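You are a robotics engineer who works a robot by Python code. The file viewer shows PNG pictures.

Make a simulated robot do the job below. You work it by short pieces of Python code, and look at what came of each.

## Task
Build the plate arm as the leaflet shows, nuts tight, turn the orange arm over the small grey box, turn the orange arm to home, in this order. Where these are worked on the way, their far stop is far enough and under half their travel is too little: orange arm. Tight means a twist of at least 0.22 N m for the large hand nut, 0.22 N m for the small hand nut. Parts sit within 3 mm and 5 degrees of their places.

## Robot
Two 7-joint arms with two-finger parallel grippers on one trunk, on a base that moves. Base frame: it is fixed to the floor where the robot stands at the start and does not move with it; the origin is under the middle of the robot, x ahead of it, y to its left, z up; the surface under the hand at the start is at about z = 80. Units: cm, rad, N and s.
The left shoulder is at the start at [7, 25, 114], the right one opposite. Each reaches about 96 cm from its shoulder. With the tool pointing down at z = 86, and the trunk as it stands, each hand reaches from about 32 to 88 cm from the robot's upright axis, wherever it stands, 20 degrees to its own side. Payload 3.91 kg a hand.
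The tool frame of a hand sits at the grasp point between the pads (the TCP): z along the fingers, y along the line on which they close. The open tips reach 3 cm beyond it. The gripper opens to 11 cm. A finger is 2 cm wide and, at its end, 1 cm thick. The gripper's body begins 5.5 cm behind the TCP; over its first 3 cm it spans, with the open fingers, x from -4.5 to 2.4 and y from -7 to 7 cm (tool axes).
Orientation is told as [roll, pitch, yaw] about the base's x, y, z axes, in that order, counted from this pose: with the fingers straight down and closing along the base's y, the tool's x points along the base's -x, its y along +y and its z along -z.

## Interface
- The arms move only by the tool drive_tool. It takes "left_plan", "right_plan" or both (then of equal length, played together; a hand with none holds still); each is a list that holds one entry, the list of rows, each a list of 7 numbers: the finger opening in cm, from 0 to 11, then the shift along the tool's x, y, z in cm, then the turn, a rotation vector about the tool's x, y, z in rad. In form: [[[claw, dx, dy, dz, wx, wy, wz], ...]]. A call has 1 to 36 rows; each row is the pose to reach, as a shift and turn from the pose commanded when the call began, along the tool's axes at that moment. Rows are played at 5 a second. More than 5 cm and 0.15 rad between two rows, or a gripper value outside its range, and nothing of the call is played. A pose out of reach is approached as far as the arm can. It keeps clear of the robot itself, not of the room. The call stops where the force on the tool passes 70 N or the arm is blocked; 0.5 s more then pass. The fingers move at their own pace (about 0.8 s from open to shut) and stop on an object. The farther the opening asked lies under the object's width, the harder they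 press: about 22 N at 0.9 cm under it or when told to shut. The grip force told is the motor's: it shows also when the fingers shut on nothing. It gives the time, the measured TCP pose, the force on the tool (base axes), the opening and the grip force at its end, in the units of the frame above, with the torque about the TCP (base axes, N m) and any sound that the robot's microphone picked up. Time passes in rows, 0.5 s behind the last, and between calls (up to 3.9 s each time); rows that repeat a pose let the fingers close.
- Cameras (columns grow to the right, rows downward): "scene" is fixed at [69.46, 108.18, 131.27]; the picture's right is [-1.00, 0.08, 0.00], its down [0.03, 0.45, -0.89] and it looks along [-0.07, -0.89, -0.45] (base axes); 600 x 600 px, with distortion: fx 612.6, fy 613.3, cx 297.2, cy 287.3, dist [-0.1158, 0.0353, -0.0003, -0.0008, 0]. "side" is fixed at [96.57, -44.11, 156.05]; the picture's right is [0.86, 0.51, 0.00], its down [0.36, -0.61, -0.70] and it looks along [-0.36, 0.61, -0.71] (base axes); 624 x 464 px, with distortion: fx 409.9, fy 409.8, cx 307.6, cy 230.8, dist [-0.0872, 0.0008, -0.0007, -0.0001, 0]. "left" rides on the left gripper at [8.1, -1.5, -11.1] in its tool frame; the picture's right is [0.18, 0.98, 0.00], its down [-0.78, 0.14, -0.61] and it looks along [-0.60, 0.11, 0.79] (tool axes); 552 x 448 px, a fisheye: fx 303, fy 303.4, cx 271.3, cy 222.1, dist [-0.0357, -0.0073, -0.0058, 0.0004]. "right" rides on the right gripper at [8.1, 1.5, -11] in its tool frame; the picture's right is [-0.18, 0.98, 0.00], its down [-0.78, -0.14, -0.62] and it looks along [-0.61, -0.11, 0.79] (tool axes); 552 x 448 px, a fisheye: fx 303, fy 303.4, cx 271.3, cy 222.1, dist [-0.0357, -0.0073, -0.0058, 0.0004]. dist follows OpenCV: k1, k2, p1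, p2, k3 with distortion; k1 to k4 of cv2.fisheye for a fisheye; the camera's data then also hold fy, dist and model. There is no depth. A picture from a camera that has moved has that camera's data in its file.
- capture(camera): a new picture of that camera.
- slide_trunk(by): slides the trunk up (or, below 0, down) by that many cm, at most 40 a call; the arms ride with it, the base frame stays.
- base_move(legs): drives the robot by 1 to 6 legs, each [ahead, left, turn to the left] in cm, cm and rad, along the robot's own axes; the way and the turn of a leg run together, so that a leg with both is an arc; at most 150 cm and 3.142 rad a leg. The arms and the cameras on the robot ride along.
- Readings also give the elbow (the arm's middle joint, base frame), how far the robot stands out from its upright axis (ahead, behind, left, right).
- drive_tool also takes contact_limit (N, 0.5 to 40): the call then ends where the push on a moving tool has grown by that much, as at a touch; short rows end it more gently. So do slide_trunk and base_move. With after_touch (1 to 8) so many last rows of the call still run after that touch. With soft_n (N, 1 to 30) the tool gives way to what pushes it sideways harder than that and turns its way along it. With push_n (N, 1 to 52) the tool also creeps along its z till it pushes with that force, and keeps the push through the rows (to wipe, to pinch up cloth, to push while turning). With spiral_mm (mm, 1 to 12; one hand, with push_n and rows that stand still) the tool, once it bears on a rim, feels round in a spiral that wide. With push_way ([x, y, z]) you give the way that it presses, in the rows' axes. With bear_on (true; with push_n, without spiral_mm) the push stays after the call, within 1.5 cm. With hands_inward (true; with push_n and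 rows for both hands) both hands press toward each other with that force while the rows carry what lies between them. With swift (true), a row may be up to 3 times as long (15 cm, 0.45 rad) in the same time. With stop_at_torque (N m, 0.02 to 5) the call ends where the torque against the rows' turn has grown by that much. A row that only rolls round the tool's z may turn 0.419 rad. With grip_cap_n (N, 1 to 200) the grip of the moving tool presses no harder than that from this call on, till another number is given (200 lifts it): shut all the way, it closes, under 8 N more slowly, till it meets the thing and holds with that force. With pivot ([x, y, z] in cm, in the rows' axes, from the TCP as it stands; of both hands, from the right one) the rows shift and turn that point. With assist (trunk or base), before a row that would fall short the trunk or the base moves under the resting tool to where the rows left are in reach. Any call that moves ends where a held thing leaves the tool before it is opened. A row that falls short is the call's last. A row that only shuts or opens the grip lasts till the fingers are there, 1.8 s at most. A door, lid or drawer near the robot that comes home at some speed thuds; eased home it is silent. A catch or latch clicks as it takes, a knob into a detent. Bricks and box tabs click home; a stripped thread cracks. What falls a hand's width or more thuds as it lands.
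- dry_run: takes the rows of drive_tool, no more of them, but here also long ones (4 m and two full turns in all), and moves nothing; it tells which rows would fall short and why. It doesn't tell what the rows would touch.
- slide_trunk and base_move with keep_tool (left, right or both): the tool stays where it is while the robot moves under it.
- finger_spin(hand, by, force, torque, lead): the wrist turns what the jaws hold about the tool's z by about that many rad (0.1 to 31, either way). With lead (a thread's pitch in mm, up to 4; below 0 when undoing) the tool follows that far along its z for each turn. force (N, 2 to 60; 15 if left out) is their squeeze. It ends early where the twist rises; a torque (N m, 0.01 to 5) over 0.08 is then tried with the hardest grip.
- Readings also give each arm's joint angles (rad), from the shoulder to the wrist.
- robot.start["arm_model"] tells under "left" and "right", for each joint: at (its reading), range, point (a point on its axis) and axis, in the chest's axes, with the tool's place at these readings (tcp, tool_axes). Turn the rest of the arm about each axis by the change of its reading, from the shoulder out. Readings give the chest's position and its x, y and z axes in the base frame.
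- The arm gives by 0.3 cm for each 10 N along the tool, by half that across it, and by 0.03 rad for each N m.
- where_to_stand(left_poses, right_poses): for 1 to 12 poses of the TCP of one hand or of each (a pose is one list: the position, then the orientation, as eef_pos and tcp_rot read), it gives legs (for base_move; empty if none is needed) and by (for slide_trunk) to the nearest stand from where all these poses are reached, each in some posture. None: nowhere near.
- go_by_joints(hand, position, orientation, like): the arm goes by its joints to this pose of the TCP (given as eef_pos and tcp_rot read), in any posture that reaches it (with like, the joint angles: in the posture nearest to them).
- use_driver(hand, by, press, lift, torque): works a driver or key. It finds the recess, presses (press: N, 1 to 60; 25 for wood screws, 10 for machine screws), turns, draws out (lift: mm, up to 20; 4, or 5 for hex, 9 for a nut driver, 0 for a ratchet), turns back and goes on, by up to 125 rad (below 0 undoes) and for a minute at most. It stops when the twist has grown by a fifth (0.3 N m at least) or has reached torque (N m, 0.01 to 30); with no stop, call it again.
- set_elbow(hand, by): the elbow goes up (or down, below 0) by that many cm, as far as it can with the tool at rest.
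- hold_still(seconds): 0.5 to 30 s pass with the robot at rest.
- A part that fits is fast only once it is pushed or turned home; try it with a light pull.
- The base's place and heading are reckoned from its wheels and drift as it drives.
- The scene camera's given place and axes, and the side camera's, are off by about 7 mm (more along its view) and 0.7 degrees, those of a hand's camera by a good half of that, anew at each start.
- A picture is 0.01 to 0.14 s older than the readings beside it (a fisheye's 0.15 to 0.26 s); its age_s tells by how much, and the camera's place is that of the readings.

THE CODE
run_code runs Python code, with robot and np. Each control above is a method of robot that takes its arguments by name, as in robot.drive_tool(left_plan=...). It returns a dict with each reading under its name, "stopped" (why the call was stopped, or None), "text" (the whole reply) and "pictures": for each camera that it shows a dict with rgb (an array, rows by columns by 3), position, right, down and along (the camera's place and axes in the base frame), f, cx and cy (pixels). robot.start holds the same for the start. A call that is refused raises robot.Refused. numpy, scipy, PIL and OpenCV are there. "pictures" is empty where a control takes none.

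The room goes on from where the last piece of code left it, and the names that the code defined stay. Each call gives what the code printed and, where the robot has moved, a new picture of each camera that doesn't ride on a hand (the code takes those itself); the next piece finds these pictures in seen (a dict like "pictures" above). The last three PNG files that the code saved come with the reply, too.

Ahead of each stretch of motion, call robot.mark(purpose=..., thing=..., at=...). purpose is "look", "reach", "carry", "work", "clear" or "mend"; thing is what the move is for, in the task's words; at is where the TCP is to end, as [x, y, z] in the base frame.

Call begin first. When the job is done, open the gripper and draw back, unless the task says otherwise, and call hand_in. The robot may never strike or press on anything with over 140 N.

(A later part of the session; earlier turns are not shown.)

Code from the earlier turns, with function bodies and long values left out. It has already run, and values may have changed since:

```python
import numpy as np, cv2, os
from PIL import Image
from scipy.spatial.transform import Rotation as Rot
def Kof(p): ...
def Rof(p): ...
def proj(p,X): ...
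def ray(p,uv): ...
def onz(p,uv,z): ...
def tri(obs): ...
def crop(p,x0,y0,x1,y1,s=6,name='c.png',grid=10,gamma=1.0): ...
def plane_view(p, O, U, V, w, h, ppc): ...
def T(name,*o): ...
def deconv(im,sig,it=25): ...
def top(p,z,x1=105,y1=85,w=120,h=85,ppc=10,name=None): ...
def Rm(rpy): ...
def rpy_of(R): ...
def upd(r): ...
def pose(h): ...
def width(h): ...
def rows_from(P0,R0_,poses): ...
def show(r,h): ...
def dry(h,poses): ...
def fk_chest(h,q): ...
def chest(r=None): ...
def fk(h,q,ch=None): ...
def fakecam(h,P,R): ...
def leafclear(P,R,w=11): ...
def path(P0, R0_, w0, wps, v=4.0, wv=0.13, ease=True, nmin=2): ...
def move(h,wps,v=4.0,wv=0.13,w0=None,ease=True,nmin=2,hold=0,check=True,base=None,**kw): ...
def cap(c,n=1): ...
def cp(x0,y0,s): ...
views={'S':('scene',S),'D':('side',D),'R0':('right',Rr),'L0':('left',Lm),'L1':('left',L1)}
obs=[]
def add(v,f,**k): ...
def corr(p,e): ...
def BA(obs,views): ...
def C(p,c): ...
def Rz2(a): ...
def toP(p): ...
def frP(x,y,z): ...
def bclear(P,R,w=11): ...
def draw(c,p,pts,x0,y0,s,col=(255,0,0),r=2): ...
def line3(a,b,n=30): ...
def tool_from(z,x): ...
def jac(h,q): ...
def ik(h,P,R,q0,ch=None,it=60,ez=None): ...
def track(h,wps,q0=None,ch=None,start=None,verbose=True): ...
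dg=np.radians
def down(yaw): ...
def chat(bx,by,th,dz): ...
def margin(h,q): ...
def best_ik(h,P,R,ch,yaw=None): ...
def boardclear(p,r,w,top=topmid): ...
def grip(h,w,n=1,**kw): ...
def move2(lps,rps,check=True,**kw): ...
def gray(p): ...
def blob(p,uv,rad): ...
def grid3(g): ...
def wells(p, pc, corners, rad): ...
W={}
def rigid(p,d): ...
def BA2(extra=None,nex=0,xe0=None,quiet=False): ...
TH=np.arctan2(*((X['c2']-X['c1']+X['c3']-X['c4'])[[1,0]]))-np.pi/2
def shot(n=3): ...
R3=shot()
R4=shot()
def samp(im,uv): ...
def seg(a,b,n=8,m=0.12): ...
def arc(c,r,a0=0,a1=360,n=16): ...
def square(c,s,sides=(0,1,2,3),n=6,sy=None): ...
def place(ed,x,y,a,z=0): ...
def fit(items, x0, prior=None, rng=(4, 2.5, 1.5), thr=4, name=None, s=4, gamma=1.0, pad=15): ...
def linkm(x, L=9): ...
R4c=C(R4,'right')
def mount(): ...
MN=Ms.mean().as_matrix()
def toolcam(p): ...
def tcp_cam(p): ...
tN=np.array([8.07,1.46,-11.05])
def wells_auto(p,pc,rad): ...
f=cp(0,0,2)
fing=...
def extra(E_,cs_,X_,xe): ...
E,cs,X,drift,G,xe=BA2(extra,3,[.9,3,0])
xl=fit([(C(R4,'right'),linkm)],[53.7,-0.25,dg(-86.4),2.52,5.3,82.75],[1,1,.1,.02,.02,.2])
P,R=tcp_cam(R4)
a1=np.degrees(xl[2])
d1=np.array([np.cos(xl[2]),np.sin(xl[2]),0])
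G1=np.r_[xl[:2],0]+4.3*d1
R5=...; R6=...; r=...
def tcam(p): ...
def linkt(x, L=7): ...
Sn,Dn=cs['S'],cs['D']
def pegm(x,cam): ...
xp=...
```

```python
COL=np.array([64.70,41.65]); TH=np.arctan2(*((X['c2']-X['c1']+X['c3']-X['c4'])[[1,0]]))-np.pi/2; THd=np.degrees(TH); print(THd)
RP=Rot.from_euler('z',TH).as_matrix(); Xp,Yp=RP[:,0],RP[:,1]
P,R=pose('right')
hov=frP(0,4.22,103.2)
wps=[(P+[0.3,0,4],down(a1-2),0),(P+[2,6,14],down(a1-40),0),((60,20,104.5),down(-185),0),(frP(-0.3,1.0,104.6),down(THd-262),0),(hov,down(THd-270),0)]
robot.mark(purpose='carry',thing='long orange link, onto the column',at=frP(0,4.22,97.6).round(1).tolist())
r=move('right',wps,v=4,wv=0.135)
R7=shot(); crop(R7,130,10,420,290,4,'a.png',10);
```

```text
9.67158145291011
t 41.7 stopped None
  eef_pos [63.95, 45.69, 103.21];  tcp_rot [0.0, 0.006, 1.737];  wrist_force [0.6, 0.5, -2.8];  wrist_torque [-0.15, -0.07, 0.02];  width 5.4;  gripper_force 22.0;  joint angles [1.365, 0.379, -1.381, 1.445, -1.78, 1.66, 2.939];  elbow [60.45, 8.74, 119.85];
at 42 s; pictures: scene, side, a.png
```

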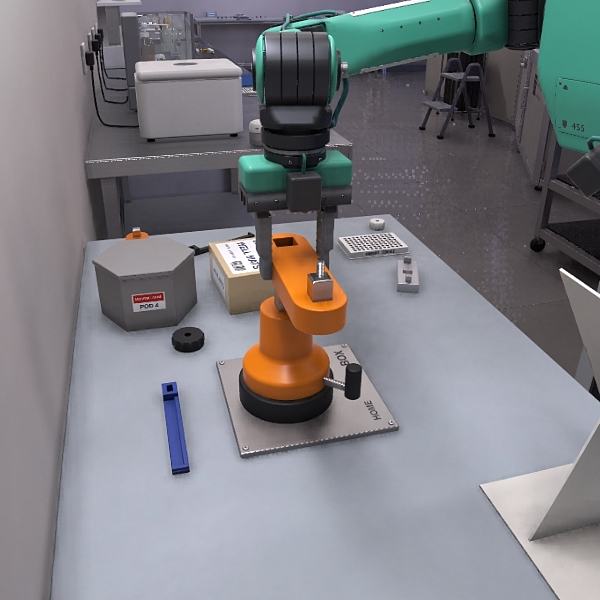

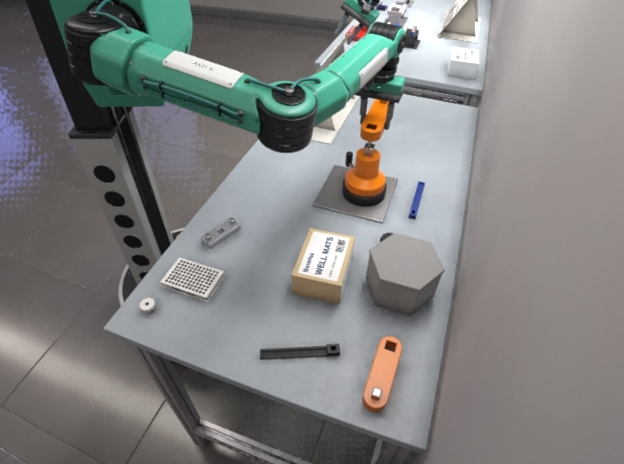

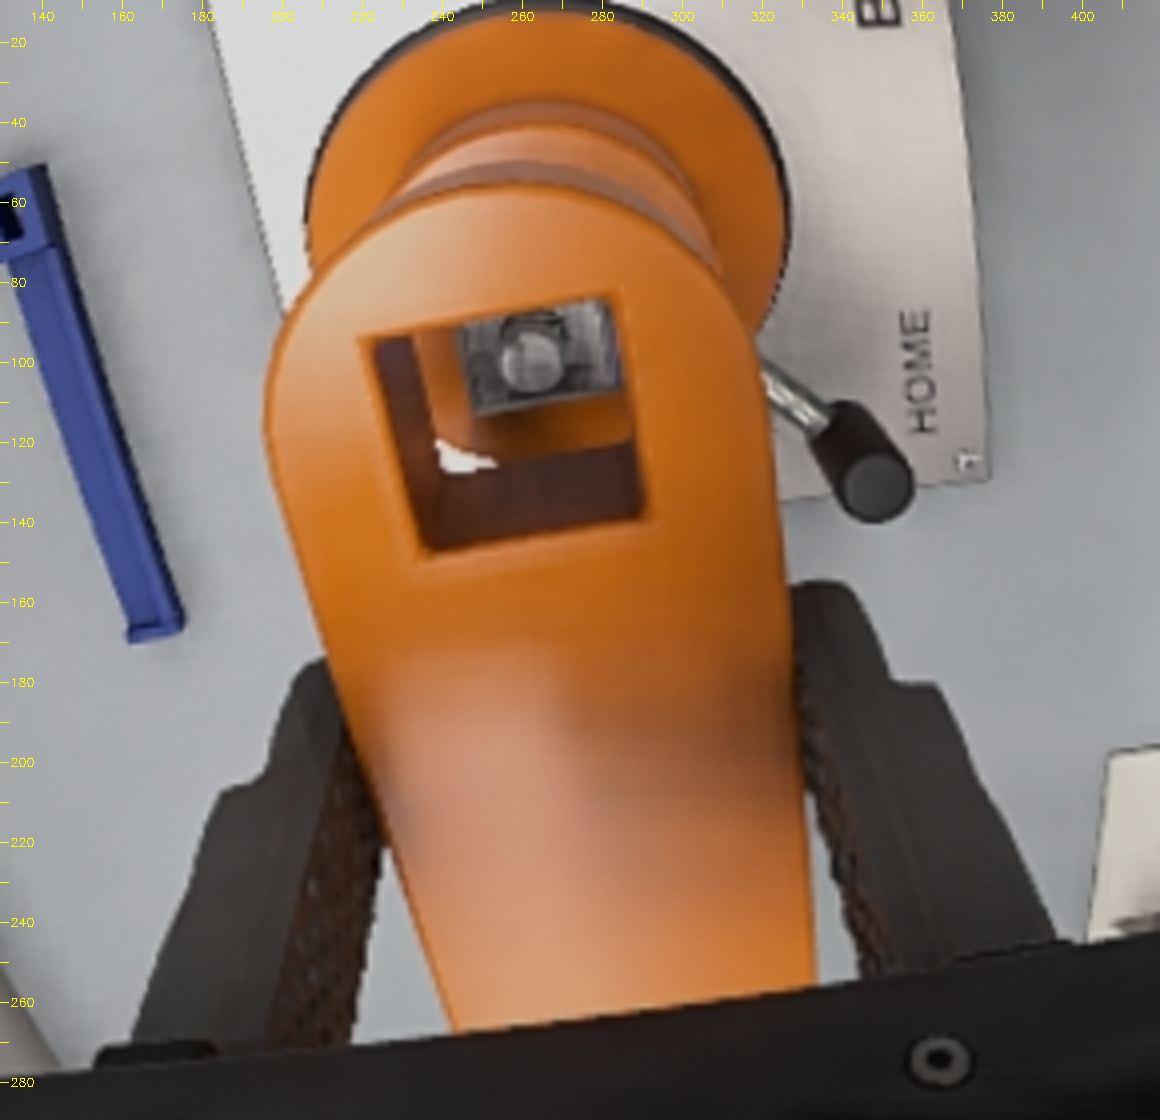

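```python
def tilt(ed,piv,ry):
    M=Rot.from_euler('y',ry).as_matrix(); piv=np.array(piv); return [((p-piv)@M.T+piv,t@M.T) for p,t in ed]
def linkt2(x):
    ed=square((0,0,0),2.505)+[seg((0,2.65,0),(7,2.65,0),14,0),seg((0,-2.65,0),(7,-2.65,0),14,0)]
    return tilt(place(ed,x[0],x[1],x[2],x[3]),(x[0],x[1],x[3]),x[4])
for p in (R6,R7): fit([(tcam(p),linkt2)],[4.217,0.013,np.pi,1.043,0],None,rng=(2,1.5))
f=cp(130,10,4)
views['R7']=('right',R7); add('R7',f,s0=(532,361),ht=(876,485),c3=(990,478))
crop(R7,0,0,552,300,2,'a.png',20); crop(R7,215,70,305,155,12,'b.png',5,gamma=0.7)
R7c=C(R7,'right'); print(proj(R7c,[X['s0'],X['ht'],X['c3'],X['bh']]),f(532,361),f(876,485),f(990,478))
```

```text
fit [ 4.216e+00  1.200e-02  3.141e+00  1.048e+00 -1.000e-03] med px 0.19 n ['51/52']
fit [ 4.214e+00  1.300e-02  3.143e+00  1.048e+00 -1.000e-03] med px 0.2 n ['47/52']
[[258.45296778  97.2133418 ]
 [347.44940532 131.72621843]
 [375.75375721 129.45863578]
 [129.4452159   65.84990663]] (262.5, 99.75) (348.5, 130.75) (377.0, 129.0)
at 42 s; pictures: a.png, b.png
```

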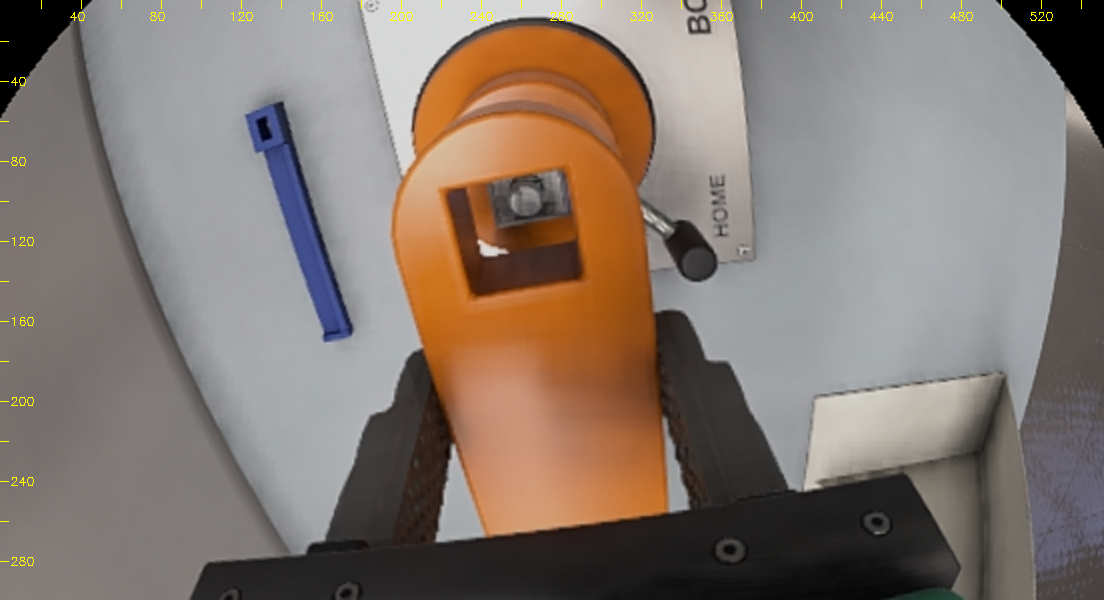

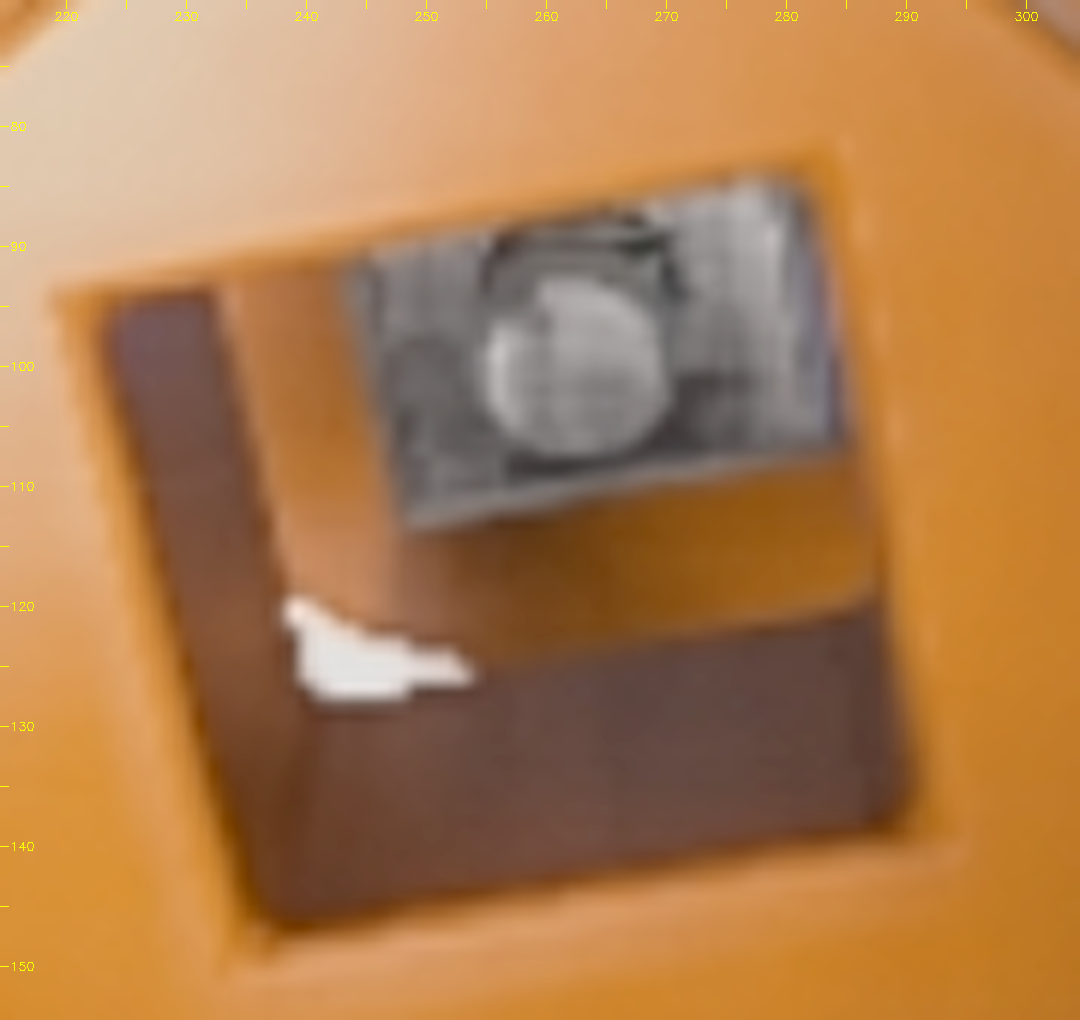

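```python
add('R7',cp(0,0,2),bh=(265,127))
W['R5']=wells_auto(R5,C(R5,'right'),5.5); views['R5']=('right',R5)
E,cs,X,drift,G,xe=BA2(extra,3,[.9,3,0])
for n in ['s0','ht','c3','bh']: print(n,X[n].round(2),[(v,(proj(cs[v],X[n])[0]-u).round(1).tolist()) for v,m,u in obs if m==n])
tc=tcam(R7); P,R=tcp_cam(R7); print(P,pose('right')[0])
xt=fit([(tc,linkt2)],[4.217,0.013,np.pi,1.043,0],None,rng=(2,1.5))
zs0=P[2]-X['s0'][2]; zp=zs0+1.75
def pegt(x):
    s=2.38
    return place([seg((-s/2,-s/2,0),(-s/2,s/2,0),12),seg((-s/2,-s/2,0),(0.2,-s/2,0),8)],x[0],x[1],x[2],zp)
def studt(x): return [arc((x[0],x[1],zs0),x[2],60,300,14)]
xs=fit([(tc,studt)],[4.1,0.2,0.4],None,rng=(2,1.5),name='a.png',s=10)
xq=fit([(tc,pegt)],[xs[0],xs[1],0],None,rng=(2,1.5),name='b.png',s=10)
# bottom edges of the hole
def botm(x): return [seg((x[0]-1.24,x[1]-1.24,x[2]),(x[0]-1.24,x[1]+1.24,x[2]),12),seg((x[0]-1.24,x[1]-1.24,x[2]),(x[0]+.3,x[1]-1.24,x[2]),8)]
xb=fit([(tc,botm)],[xt[0],xt[1],3.65],[.03,.03,.5],rng=(3,1.5),name='c.png',s=10)
```

```text
58 55 [ 2.62160224 -0.59408576]
right [-0.2523  0.1535  0.0675 -0.0038 -0.0065 -0.0009] +- [0.0285 0.0416 0.0849 0.0016 0.0016 0.0014]
drift [-0.0644 -0.2198 -0.0071] grid [43.2146 -6.8812 81.3021  0.1709  0.9006] cost 97.4
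R0 [ 0.0033 -0.0203 -0.0257 -0.0013  0.0012  0.0003]
L0 [-0.005  -0.0006 -0.0143  0.0005  0.0011 -0.0001]
L1 [ 0.0037 -0.0034  0.0081 -0.0006 -0.0009 -0.0003]
R1 [ 0.0418 -0.055   0.1091 -0.0005 -0.001  -0.0006]
R2 [ 0.0257  0.0042 -0.0037  0.0001  0.     -0.0002]
R4 [ 0.0156  0.0235  0.0091  0.0006 -0.0008  0.0016]
R3 [-0.0166 -0.0051  0.0197 -0.0011 -0.0028 -0.0056]
R7 [-0.0172  0.0139 -0.0103  0.0008  0.0001  0.0017]
R5 [-0.0446  0.0189 -0.1176  0.0007  0.0022  0.0004]
s0 [64.54 41.79 98.23] [('S', [0.1, 0.2]), ('D', [-0.1, -0.7]), ('R7', [-0.1, -0.1])]
ht [56.82 47.2  88.11] [('S', [0.1, 0.2]), ('D', [0.2, 0.4]), ('L0', [-0.1, 0.5]), ('R7', [0.3, 0.0])]
c3 [51.14 49.45 80.54] [('S', [-0.0, 0.0]), ('D', [-0.1, -0.2]), ('R7', [-0.0, -0.1])]
bh [79.92 40.19 81.32] [('S', [0.3, -0.1]), ('D', [-0.4, 0.4]), ('R0', [-0.2, 0.0]), ('R7', [-0.2, 0.4])]
[ 63.89413621  45.65696966 103.34334746] [ 63.95  45.69 103.21]
fit [ 4.201e+00  2.000e-03  3.141e+00  1.064e+00 -1.000e-03] med px 0.21 n ['47/52']
fit [4.287 0.148 0.45 ] med px 0.17 n ['10/14']
fit [4.112 0.289 0.166] med px 0.2 n ['15/20']
fit [4.2   0.008 3.73 ] med px 0.12 n ['20/20']
at 42 s; pictures: a.png, b.png, c.png
```

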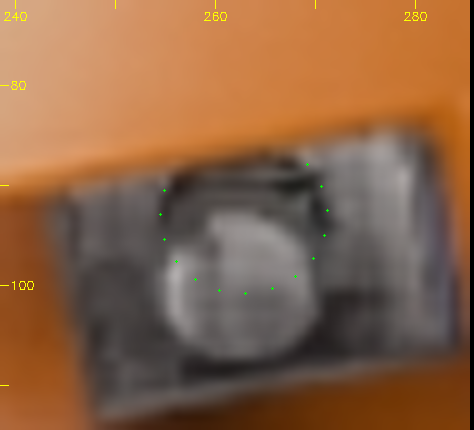

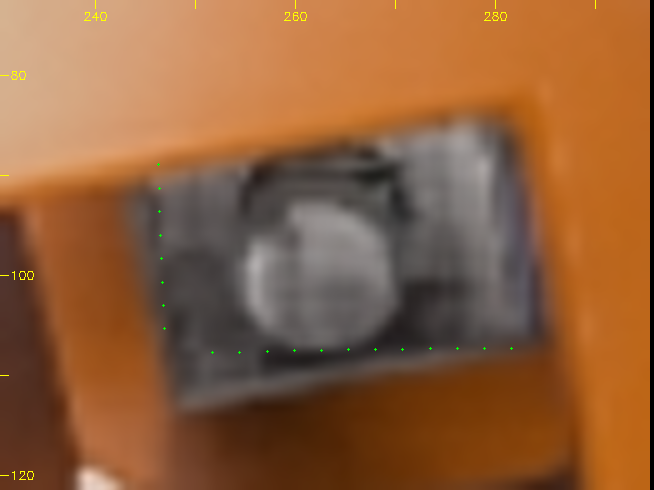

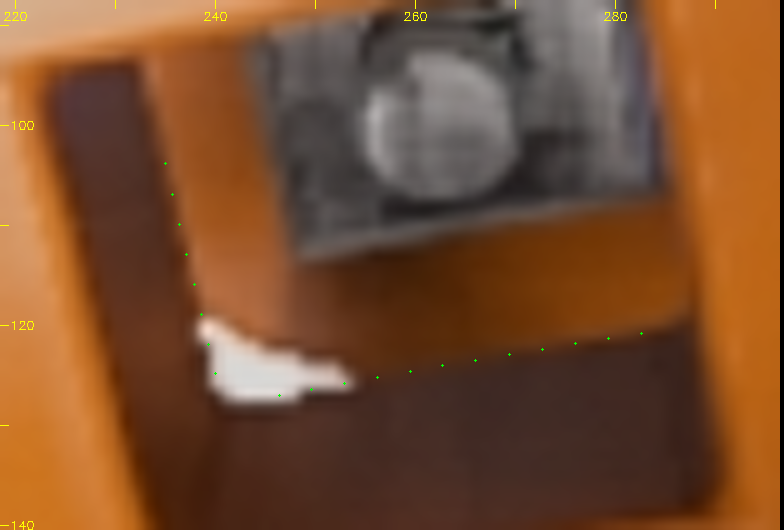

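```python
s_=onz(tc,[(262.5,99.9)],zs0)[0]; print(s_,zs0)
f=cp(215,70,12)
print(onz(tc,[f(338,262),f(372,400),f(402,532),f(600,500),f(850,455)],zp).round(3))
def pegt(x):
    s=x[3]
    return place([seg((-s/2,-s/2,0),(-s/2,s/2,0),12),seg((-s/2,-s/2,0),(0.2,-s/2,0),8)],x[0],x[1],x[2],zp)
xs=fit([(tc,studt)],[s_[0],s_[1],0.4],None,rng=(1.2,1),name='a.png',s=10)
xq=fit([(tc,pegt)],[s_[0],s_[1],0,2.38],[.03,.03,.1,.1],rng=(1.5,1.),name='b.png',s=10)
```

```text
[3.89937909 0.05723976 5.1176808 ] 5.117680802930337
[[ 4.233 -1.12   6.868]
 [ 3.475 -1.105  6.868]
 [ 2.741 -1.103  6.868]
 [ 2.72  -0.081  6.868]
 [ 2.742  1.206  6.868]]
fit [3.856 0.052 0.409] med px 0.17 n ['14/14']
fit [ 3.912  0.052 -0.     2.343] med px 0.11 n ['19/20']
at 42 s; pictures: a.png, b.png
```

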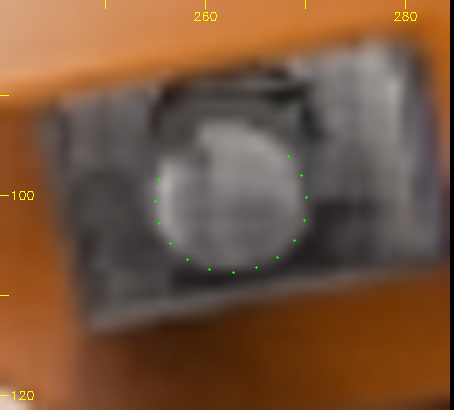

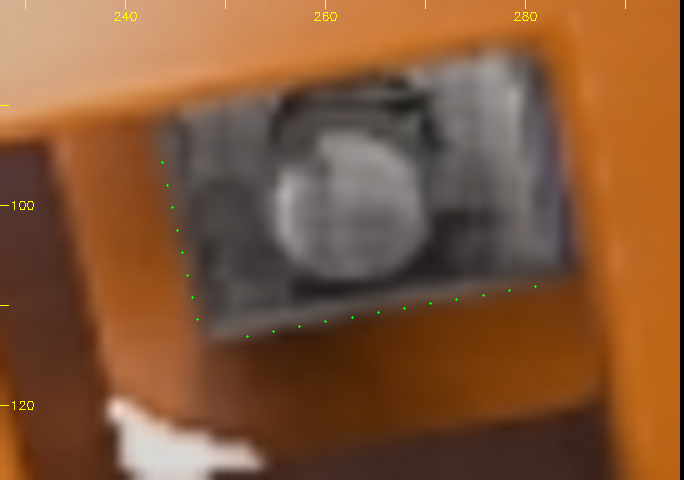

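```python
P,R=tcp_cam(R7); print(rpy_of(R),rpy_of(pose('right')[1]))
pegW=P+R@np.array([3.90,0.055,zp]); yaw1=np.degrees(rpy_of(R)[2]); print(pegW,yaw1)
Rt=down(yaw1); hb=np.array([4.20,0.005,3.73])
tgt=pegW+[0,0,0.35]-Rt@hb
r=move('right',[(tgt+[0,0,1.2],Rt,0),(tgt,Rt,0)],v=0.7,base=(P,R),contact_limit=5)
R8=shot(); tc=tcam(R8); P,R=tcp_cam(R8)
zp=P[2]-pegW[2]; zs0=zp-1.75; print(zp,rpy_of(R))
xs=fit([(tc,studt)],[4.2,0,0.4],None,rng=(2,1.2,1),name='a.png',s=10,pad=35)
xq=fit([(tc,pegt)],[4.2,0,0,2.35],[.1,.1,.1,.01],rng=(1.5,1.),name='b.png',s=10,pad=20)
```

```text
[-1.09354904e-03  6.00435987e-03  1.73866688e+00] [0.    0.006 1.737]
[64.50581662 41.76327086 96.49915127] 99.61827421950647
t 43.9 stopped None
  eef_pos [64.09, 45.87, 100.64];  tcp_rot [-0.001, -0.005, 1.738];  wrist_force [-0.6, -0.8, -3.1];  wrist_torque [-0.14, -0.03, -0.02];  width 5.4;  gripper_force 22.3;  joint angles [1.33, 0.377, -1.395, 1.435, -1.808, 1.614, 2.93];  elbow [60.19, 8.59, 118.56];
4.107294835078449 [ 9.00318768e-04 -7.12221678e-03  1.74140068e+00]
fit [4.208 0.011 0.364] med px 0.15 n ['12/14']
fit [ 4.20e+00  2.00e-03 -5.00e-03  2.35e+00] med px 0.02 n ['8/20']
at 44 s; pictures: scene, side, a.png, b.png
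```

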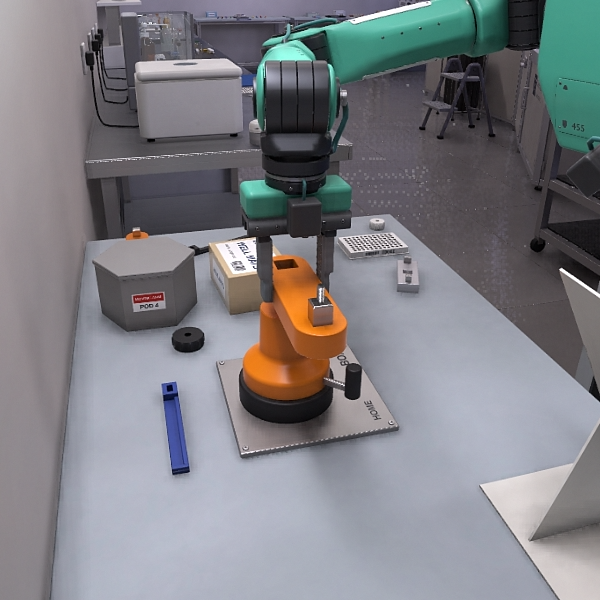

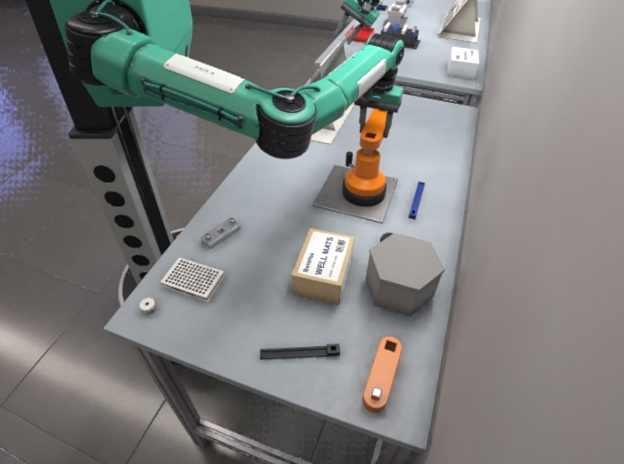

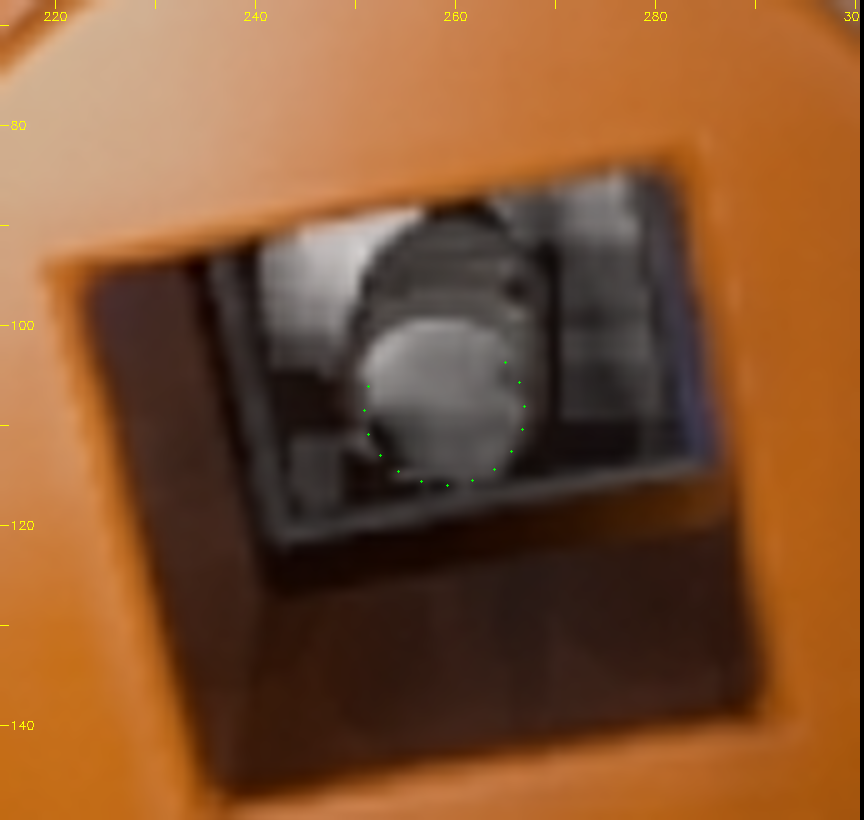

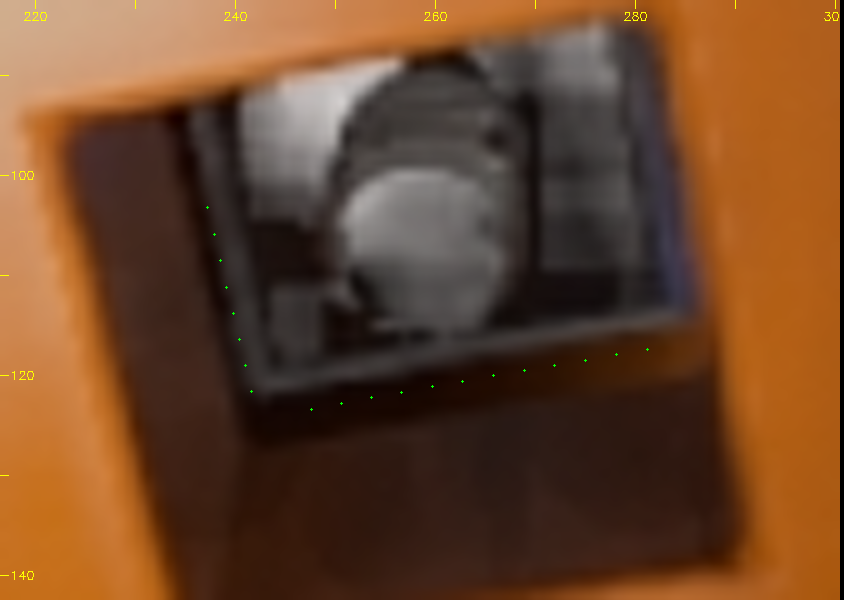

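```python
P,R=pose('right'); dx=R@np.array([0.06,0,0])
r=move('right',[(P+dx+[0,0,-0.2],R,0),(P+dx+[0,0,-3.25],R,0)],v=0.35,contact_limit=7,ease=False)
R9=shot(); crop(R9,180,40,340,200,6,'a.png',10); print(tcp_cam(R9)[0])
crop(cap('scene',2),230,220,370,380,6,'b.png',10);
```

```text
t 45.2 stopped stopped in row 4 (right hand): the force on the tool changed by as much as was asked; the commanded pose now lies on the row's line, as far along as the tool got
  eef_pos [63.96, 45.96, 100.33];  tcp_rot [-0.003, -0.008, 1.739];  wrist_force [-1.4, 1.2, -1.6];  wrist_torque [-0.12, -0.02, -0.06];  width 5.4;  gripper_force 22.8;  joint angles [1.323, 0.375, -1.396, 1.431, -1.813, 1.607, 2.929];  elbow [59.95, 8.4, 118.54];
[ 64.01988588  45.81723645 100.27727627]
at 45 s; pictures: scene, side, a.png, b.png
```

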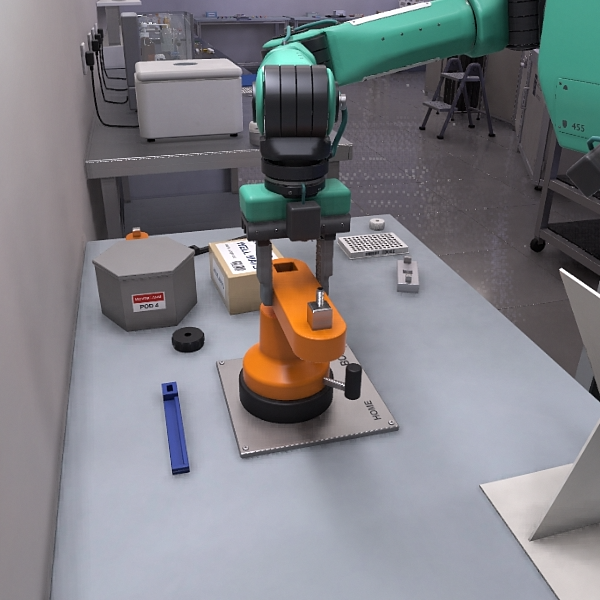

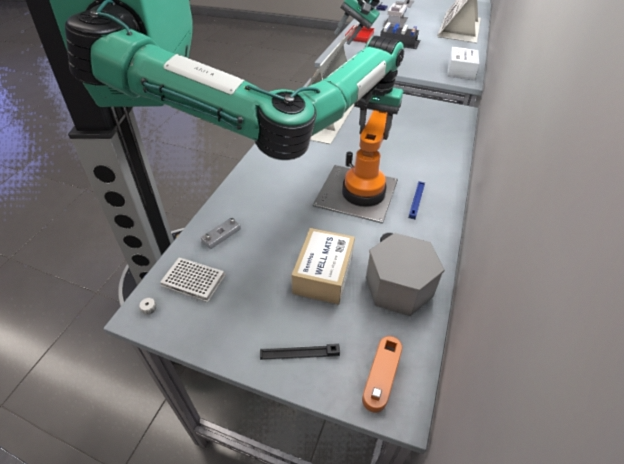

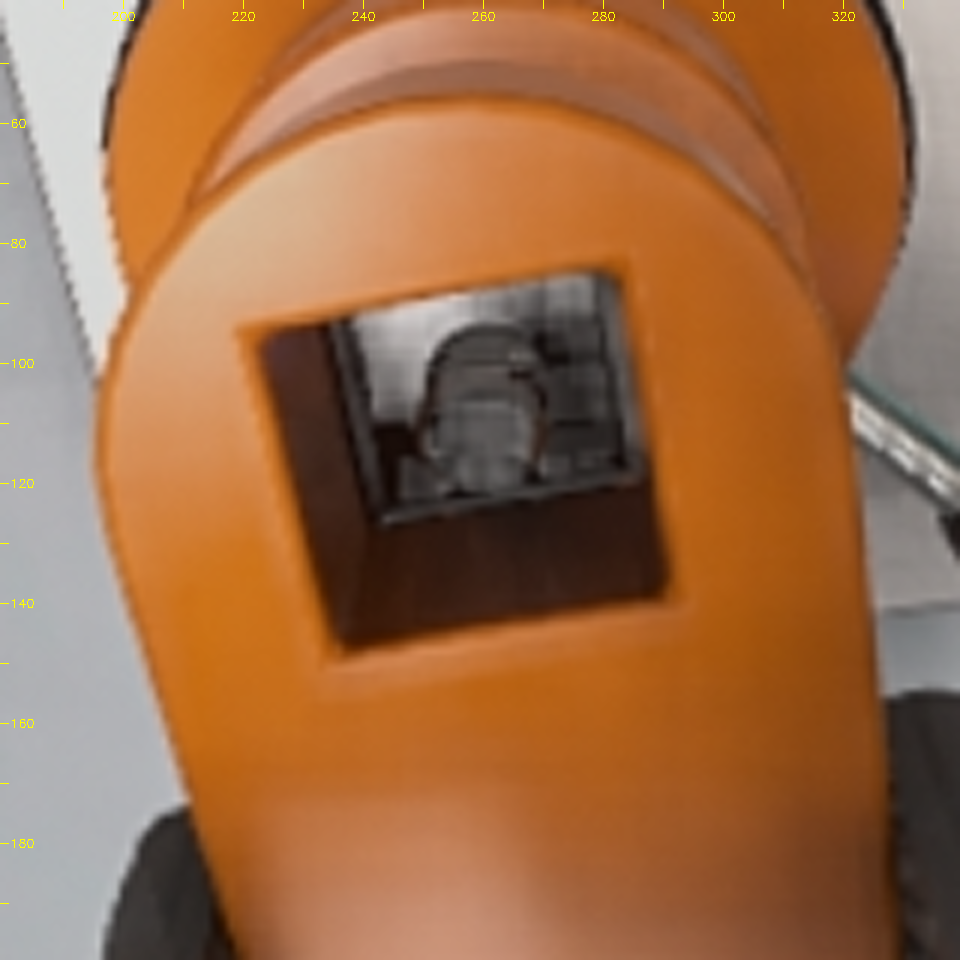

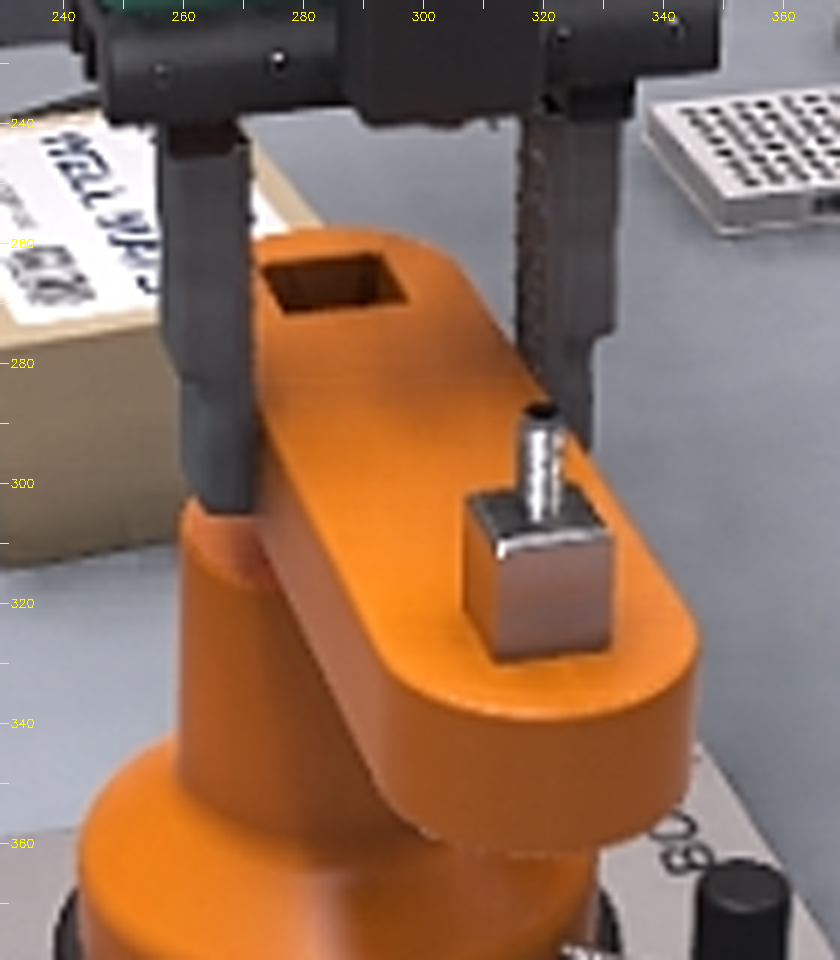

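```python
R9=shot(8); tc=tcam(R9)
xt=fit([(tc,linkt2)],[4.2,0.0,np.pi,1.06,0],None,rng=(2,1.5))
def tview(p,z,cx,cy,half=2.0,ppc=200,gamma=0.6,sq=None,circ=None):
    # tool-frame plane seen from above: picture down = -x, right = +y
    tc=tcam(p); v=plane_view(tc,(cx+half,cy-half,z),(0,1,0),(-1,0,0),2*half,2*half,ppc)
    v=np.ascontiguousarray((255*(v/255.)**gamma).astype(np.uint8)); c=int(half*ppc)
    for s in (sq or []):
        k=int(s/2*ppc); 
        for t in range(-k,k+1,12):
            for q in((c+t,c-k),(c+t,c+k),(c-k,c+t),(c+k,c+t)): cv2.circle(v,q,1,(0,255,0),-1)
    for d in (circ or []):
        for t in np.linspace(0,2*np.pi,36,endpoint=False): cv2.circle(v,(int(c+d/2*ppc*np.cos(t)),int(c+d/2*ppc*np.sin(t))),1,(0,255,255),-1)
    cv2.drawMarker(v,(c,c),(255,0,0),0,10,1)
    return v
Image.fromarray(np.concatenate([tview(R9,3.75,4.2,0,1.7,sq=[2.48],circ=[0.8]),tview(R9,2.05,4.2,0,1.7,circ=[0.8])],1)).save('a.png')
Image.fromarray(np.concatenate([tview(R8,4.1,4.2,0,1.7,sq=[2.48],circ=[0.8]),tview(R8,2.4,4.2,0,1.7,circ=[0.8])],1)).save('b.png')
```

```text
fit [4.209 0.005 3.142 1.037 0.006] med px 0.18 n ['50/52']
at 45 s; pictures: a.png, b.png
```

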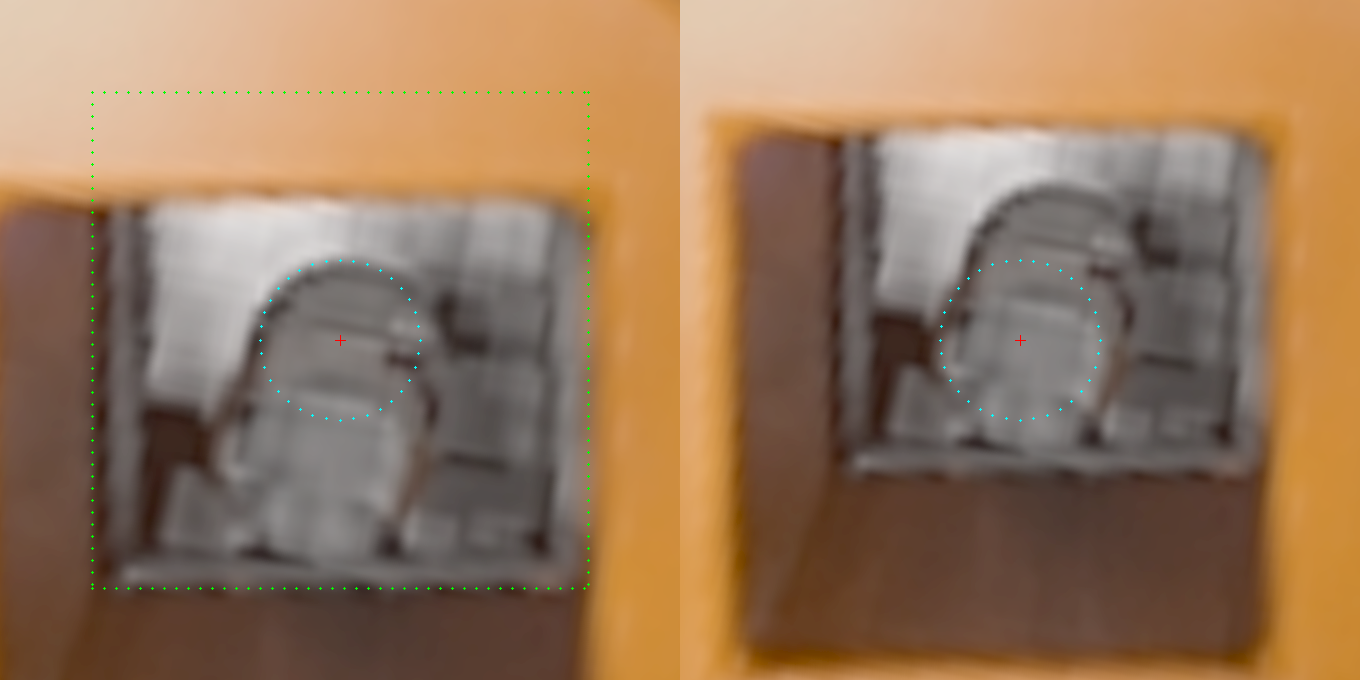

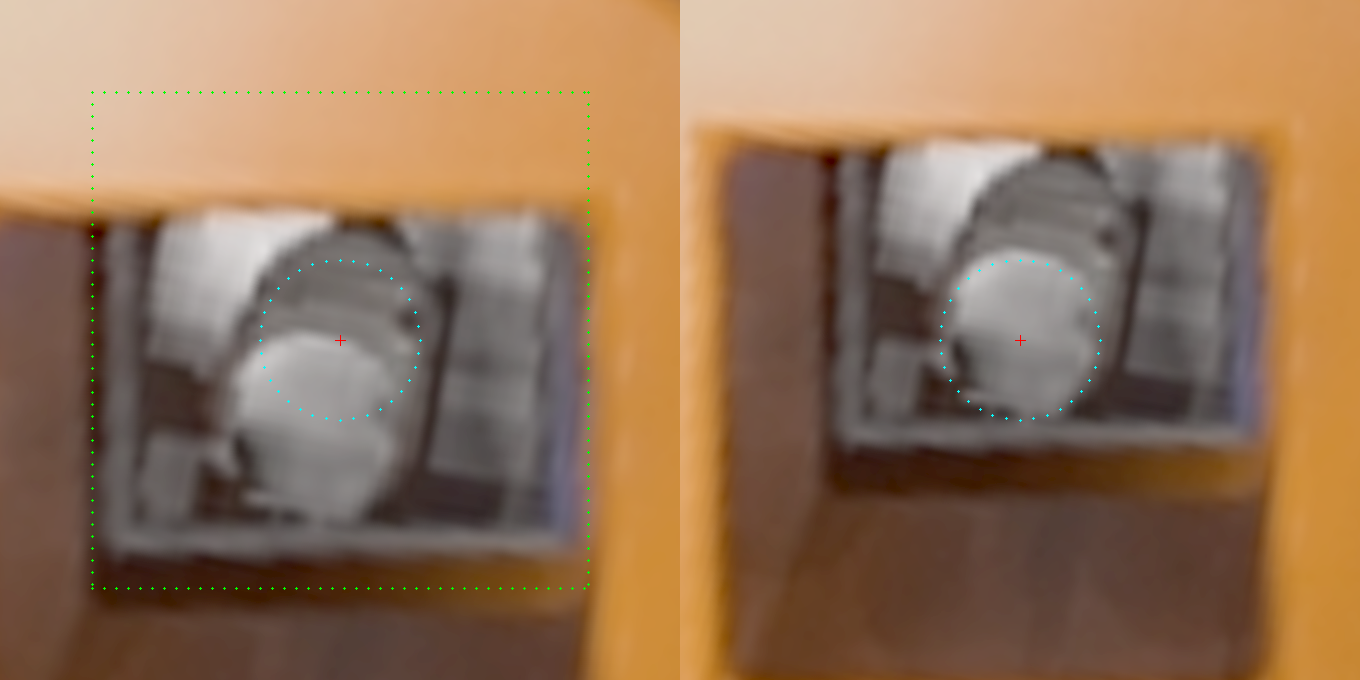

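```python
P,R=pose('right'); dx=R@np.array([-0.06,0.04,0])
ps=[(P+dx+[0,0,0.08],R,0),(P+dx+[0,0,0.05],R,0)]+[(P+dx+[0,0,-z],R,0) for z in (0.1,0.3,0.55,0.9,1.3,1.7,2.1,2.4,2.65,2.85,3.0)]
r=upd(robot.drive_tool(right_plan=[rows_from(P,R,ps)],contact_limit=6)); show(r,'right')
R10=shot(4); print(tcp_cam(R10)[0])
zz=tcp_cam(R10)[0][2]-96.55
Image.fromarray(np.concatenate([tview(R10,zz,4.2,0,1.7,sq=[2.48],circ=[0.8]),tview(R10,zz-1.7,4.2,0,1.7,circ=[0.8])],1)).save('a.png')
```

```text
t 48.2 stopped stopped in row 12 (right hand): the force on the tool changed by as much as was asked; the commanded pose now lies on the row's line, as far along as the tool got
  eef_pos [63.88, 46.01, 97.62];  tcp_rot [-0.001, -0.008, 1.739];  wrist_force [-1.0, 2.4, -3.1];  wrist_torque [-0.11, 0.0, -0.03];  width 5.4;  gripper_force 21.9;  joint angles [1.292, 0.37, -1.412, 1.414, -1.838, 1.574, 2.92];  elbow [59.42, 8.66, 117.19];
[63.88602345 45.99411168 97.72489671]
at 48 s; pictures: scene, side, a.png
```

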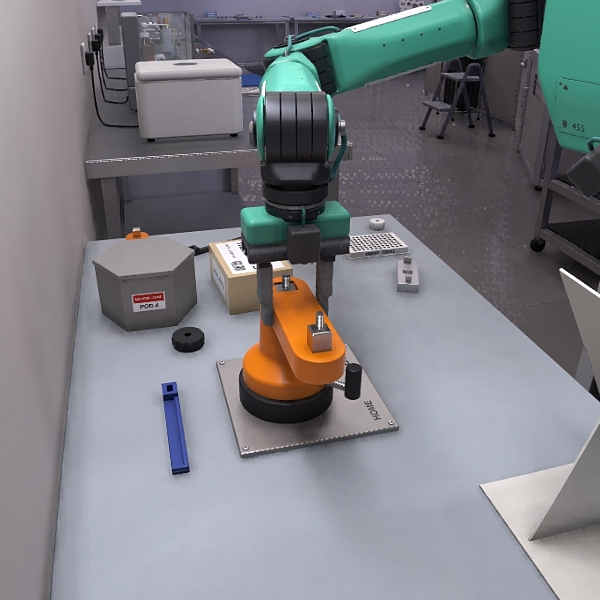

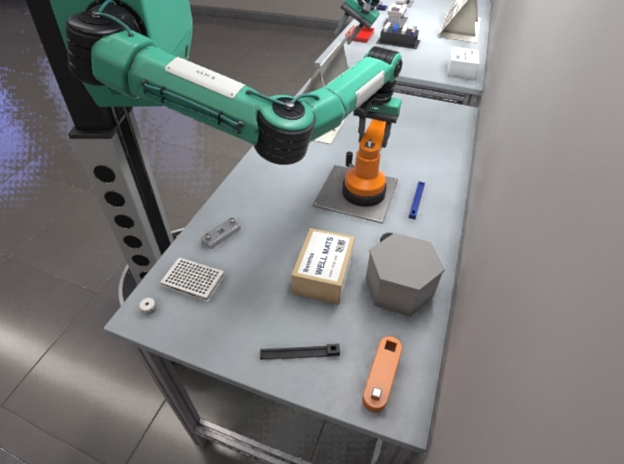

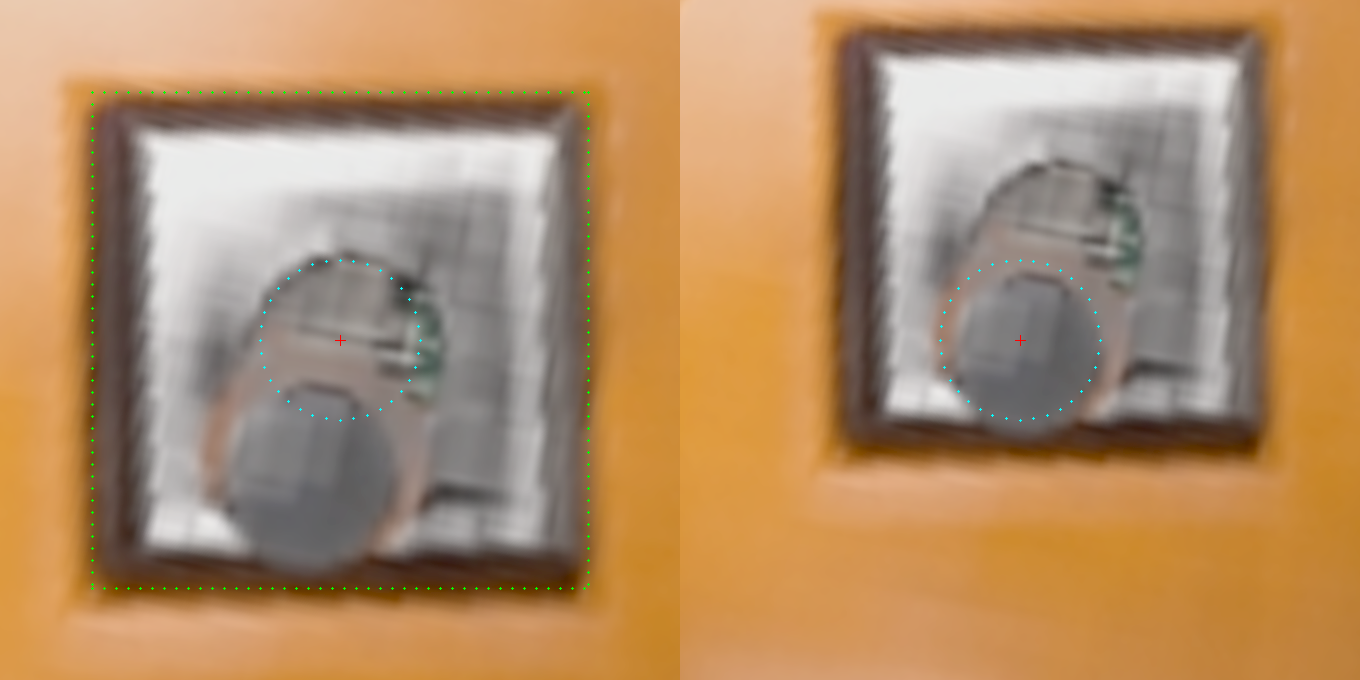

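```python
P,R=tcp_cam(R10); P2,R2_=pose('right'); print(P+R@[4.2,0.03,0],P2+R2_@[4.2,0.03,0])
ST0=((P+R@[4.2,0.03,0])+(P2+R2_@[4.2,0.03,0]))/2
print(X['ln'],toP(X['ln']))
Dn=cs['D']; hexv=onz(Dn,[cp(120,200,4)(*q) for q in [(998,202),(1092,133),(1241,168),(1298,282),(1198,358),(1040,317)]],89.55); print(toP(hexv).round(1))
def go(h,wps,pre=None,v=4.0,wv=0.135,base=None,w0=None,check=True,**kw):
    P0,Rr0=base or pose(h)
    ps=[(P0,Rr0,w) for w in (pre or [])]+path(P0,Rr0,(pre[-1] if pre else (wps[0][2] if w0 is None else w0)),wps,v,wv)
    assert len(ps)<=36,len(ps)
    rows=rows_from(P0,Rr0,ps)
    if check:
        t=robot.dry_run(**{h+'_plan':[rows]})['text']
        if 'every row is in reach' not in t: print('NOT MOVED:',t); return None
    r=upd(robot.drive_tool(**{h+'_plan':[rows]},**kw)); show(r,h); return r
P,R=pose('right'); LN=X['ln'].copy(); Rn=down(THd-270)
robot.mark(purpose='reach',thing='large hand nut',at=[round(LN[0],1),round(LN[1],1),83.4])
r=go('right',[(P+[0,0,3.5],R,7),(frP(4,-2,104),Rn,7),(np.r_[LN[:2],98]+[-0.5,1,0],Rn,7),(np.r_[LN[:2],89],Rn,7)],pre=[7.0],v=3.5)
R11=shot(4); crop(R11,0,0,552,300,2,'a.png',20);c=crop(R11,210,90,330,210,8,None,10,gamma=0.55); draw(c,C(R11,'right'),[LN],210,90,8); Image.fromarray(c).save('b.png')
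```

```text
[64.55932911 41.8484212  97.69643686] [64.55352977 41.86438464 97.58637036]
[78.42907351 27.23118226 81.61875554] [[ 11.11157316 -16.52037247  81.61875554]]
[[  8.2 -29.3  89.6]
 [ 11.9 -22.3  89.6]
 [ 20.4 -22.1  89.6]
 [ 24.5 -29.3  89.6]
 [ 20.3 -36.1  89.6]
 [ 12.2 -36.3  89.6]]
t 51.6 stopped None
  eef_pos [78.42, 27.16, 89.06];  tcp_rot [0.004, 0.001, 1.737];  wrist_force [0.1, 0.0, 0.3];  wrist_torque [-0.02, -0.02, 0.01];  width 6.98;  gripper_force 0.1;  joint angles [1.168, 0.677, -1.384, 1.26, -1.848, 1.41, 2.475];  elbow [58.82, -3.95, 114.88];
at 52 s; pictures: scene, side, a.png, b.png
```

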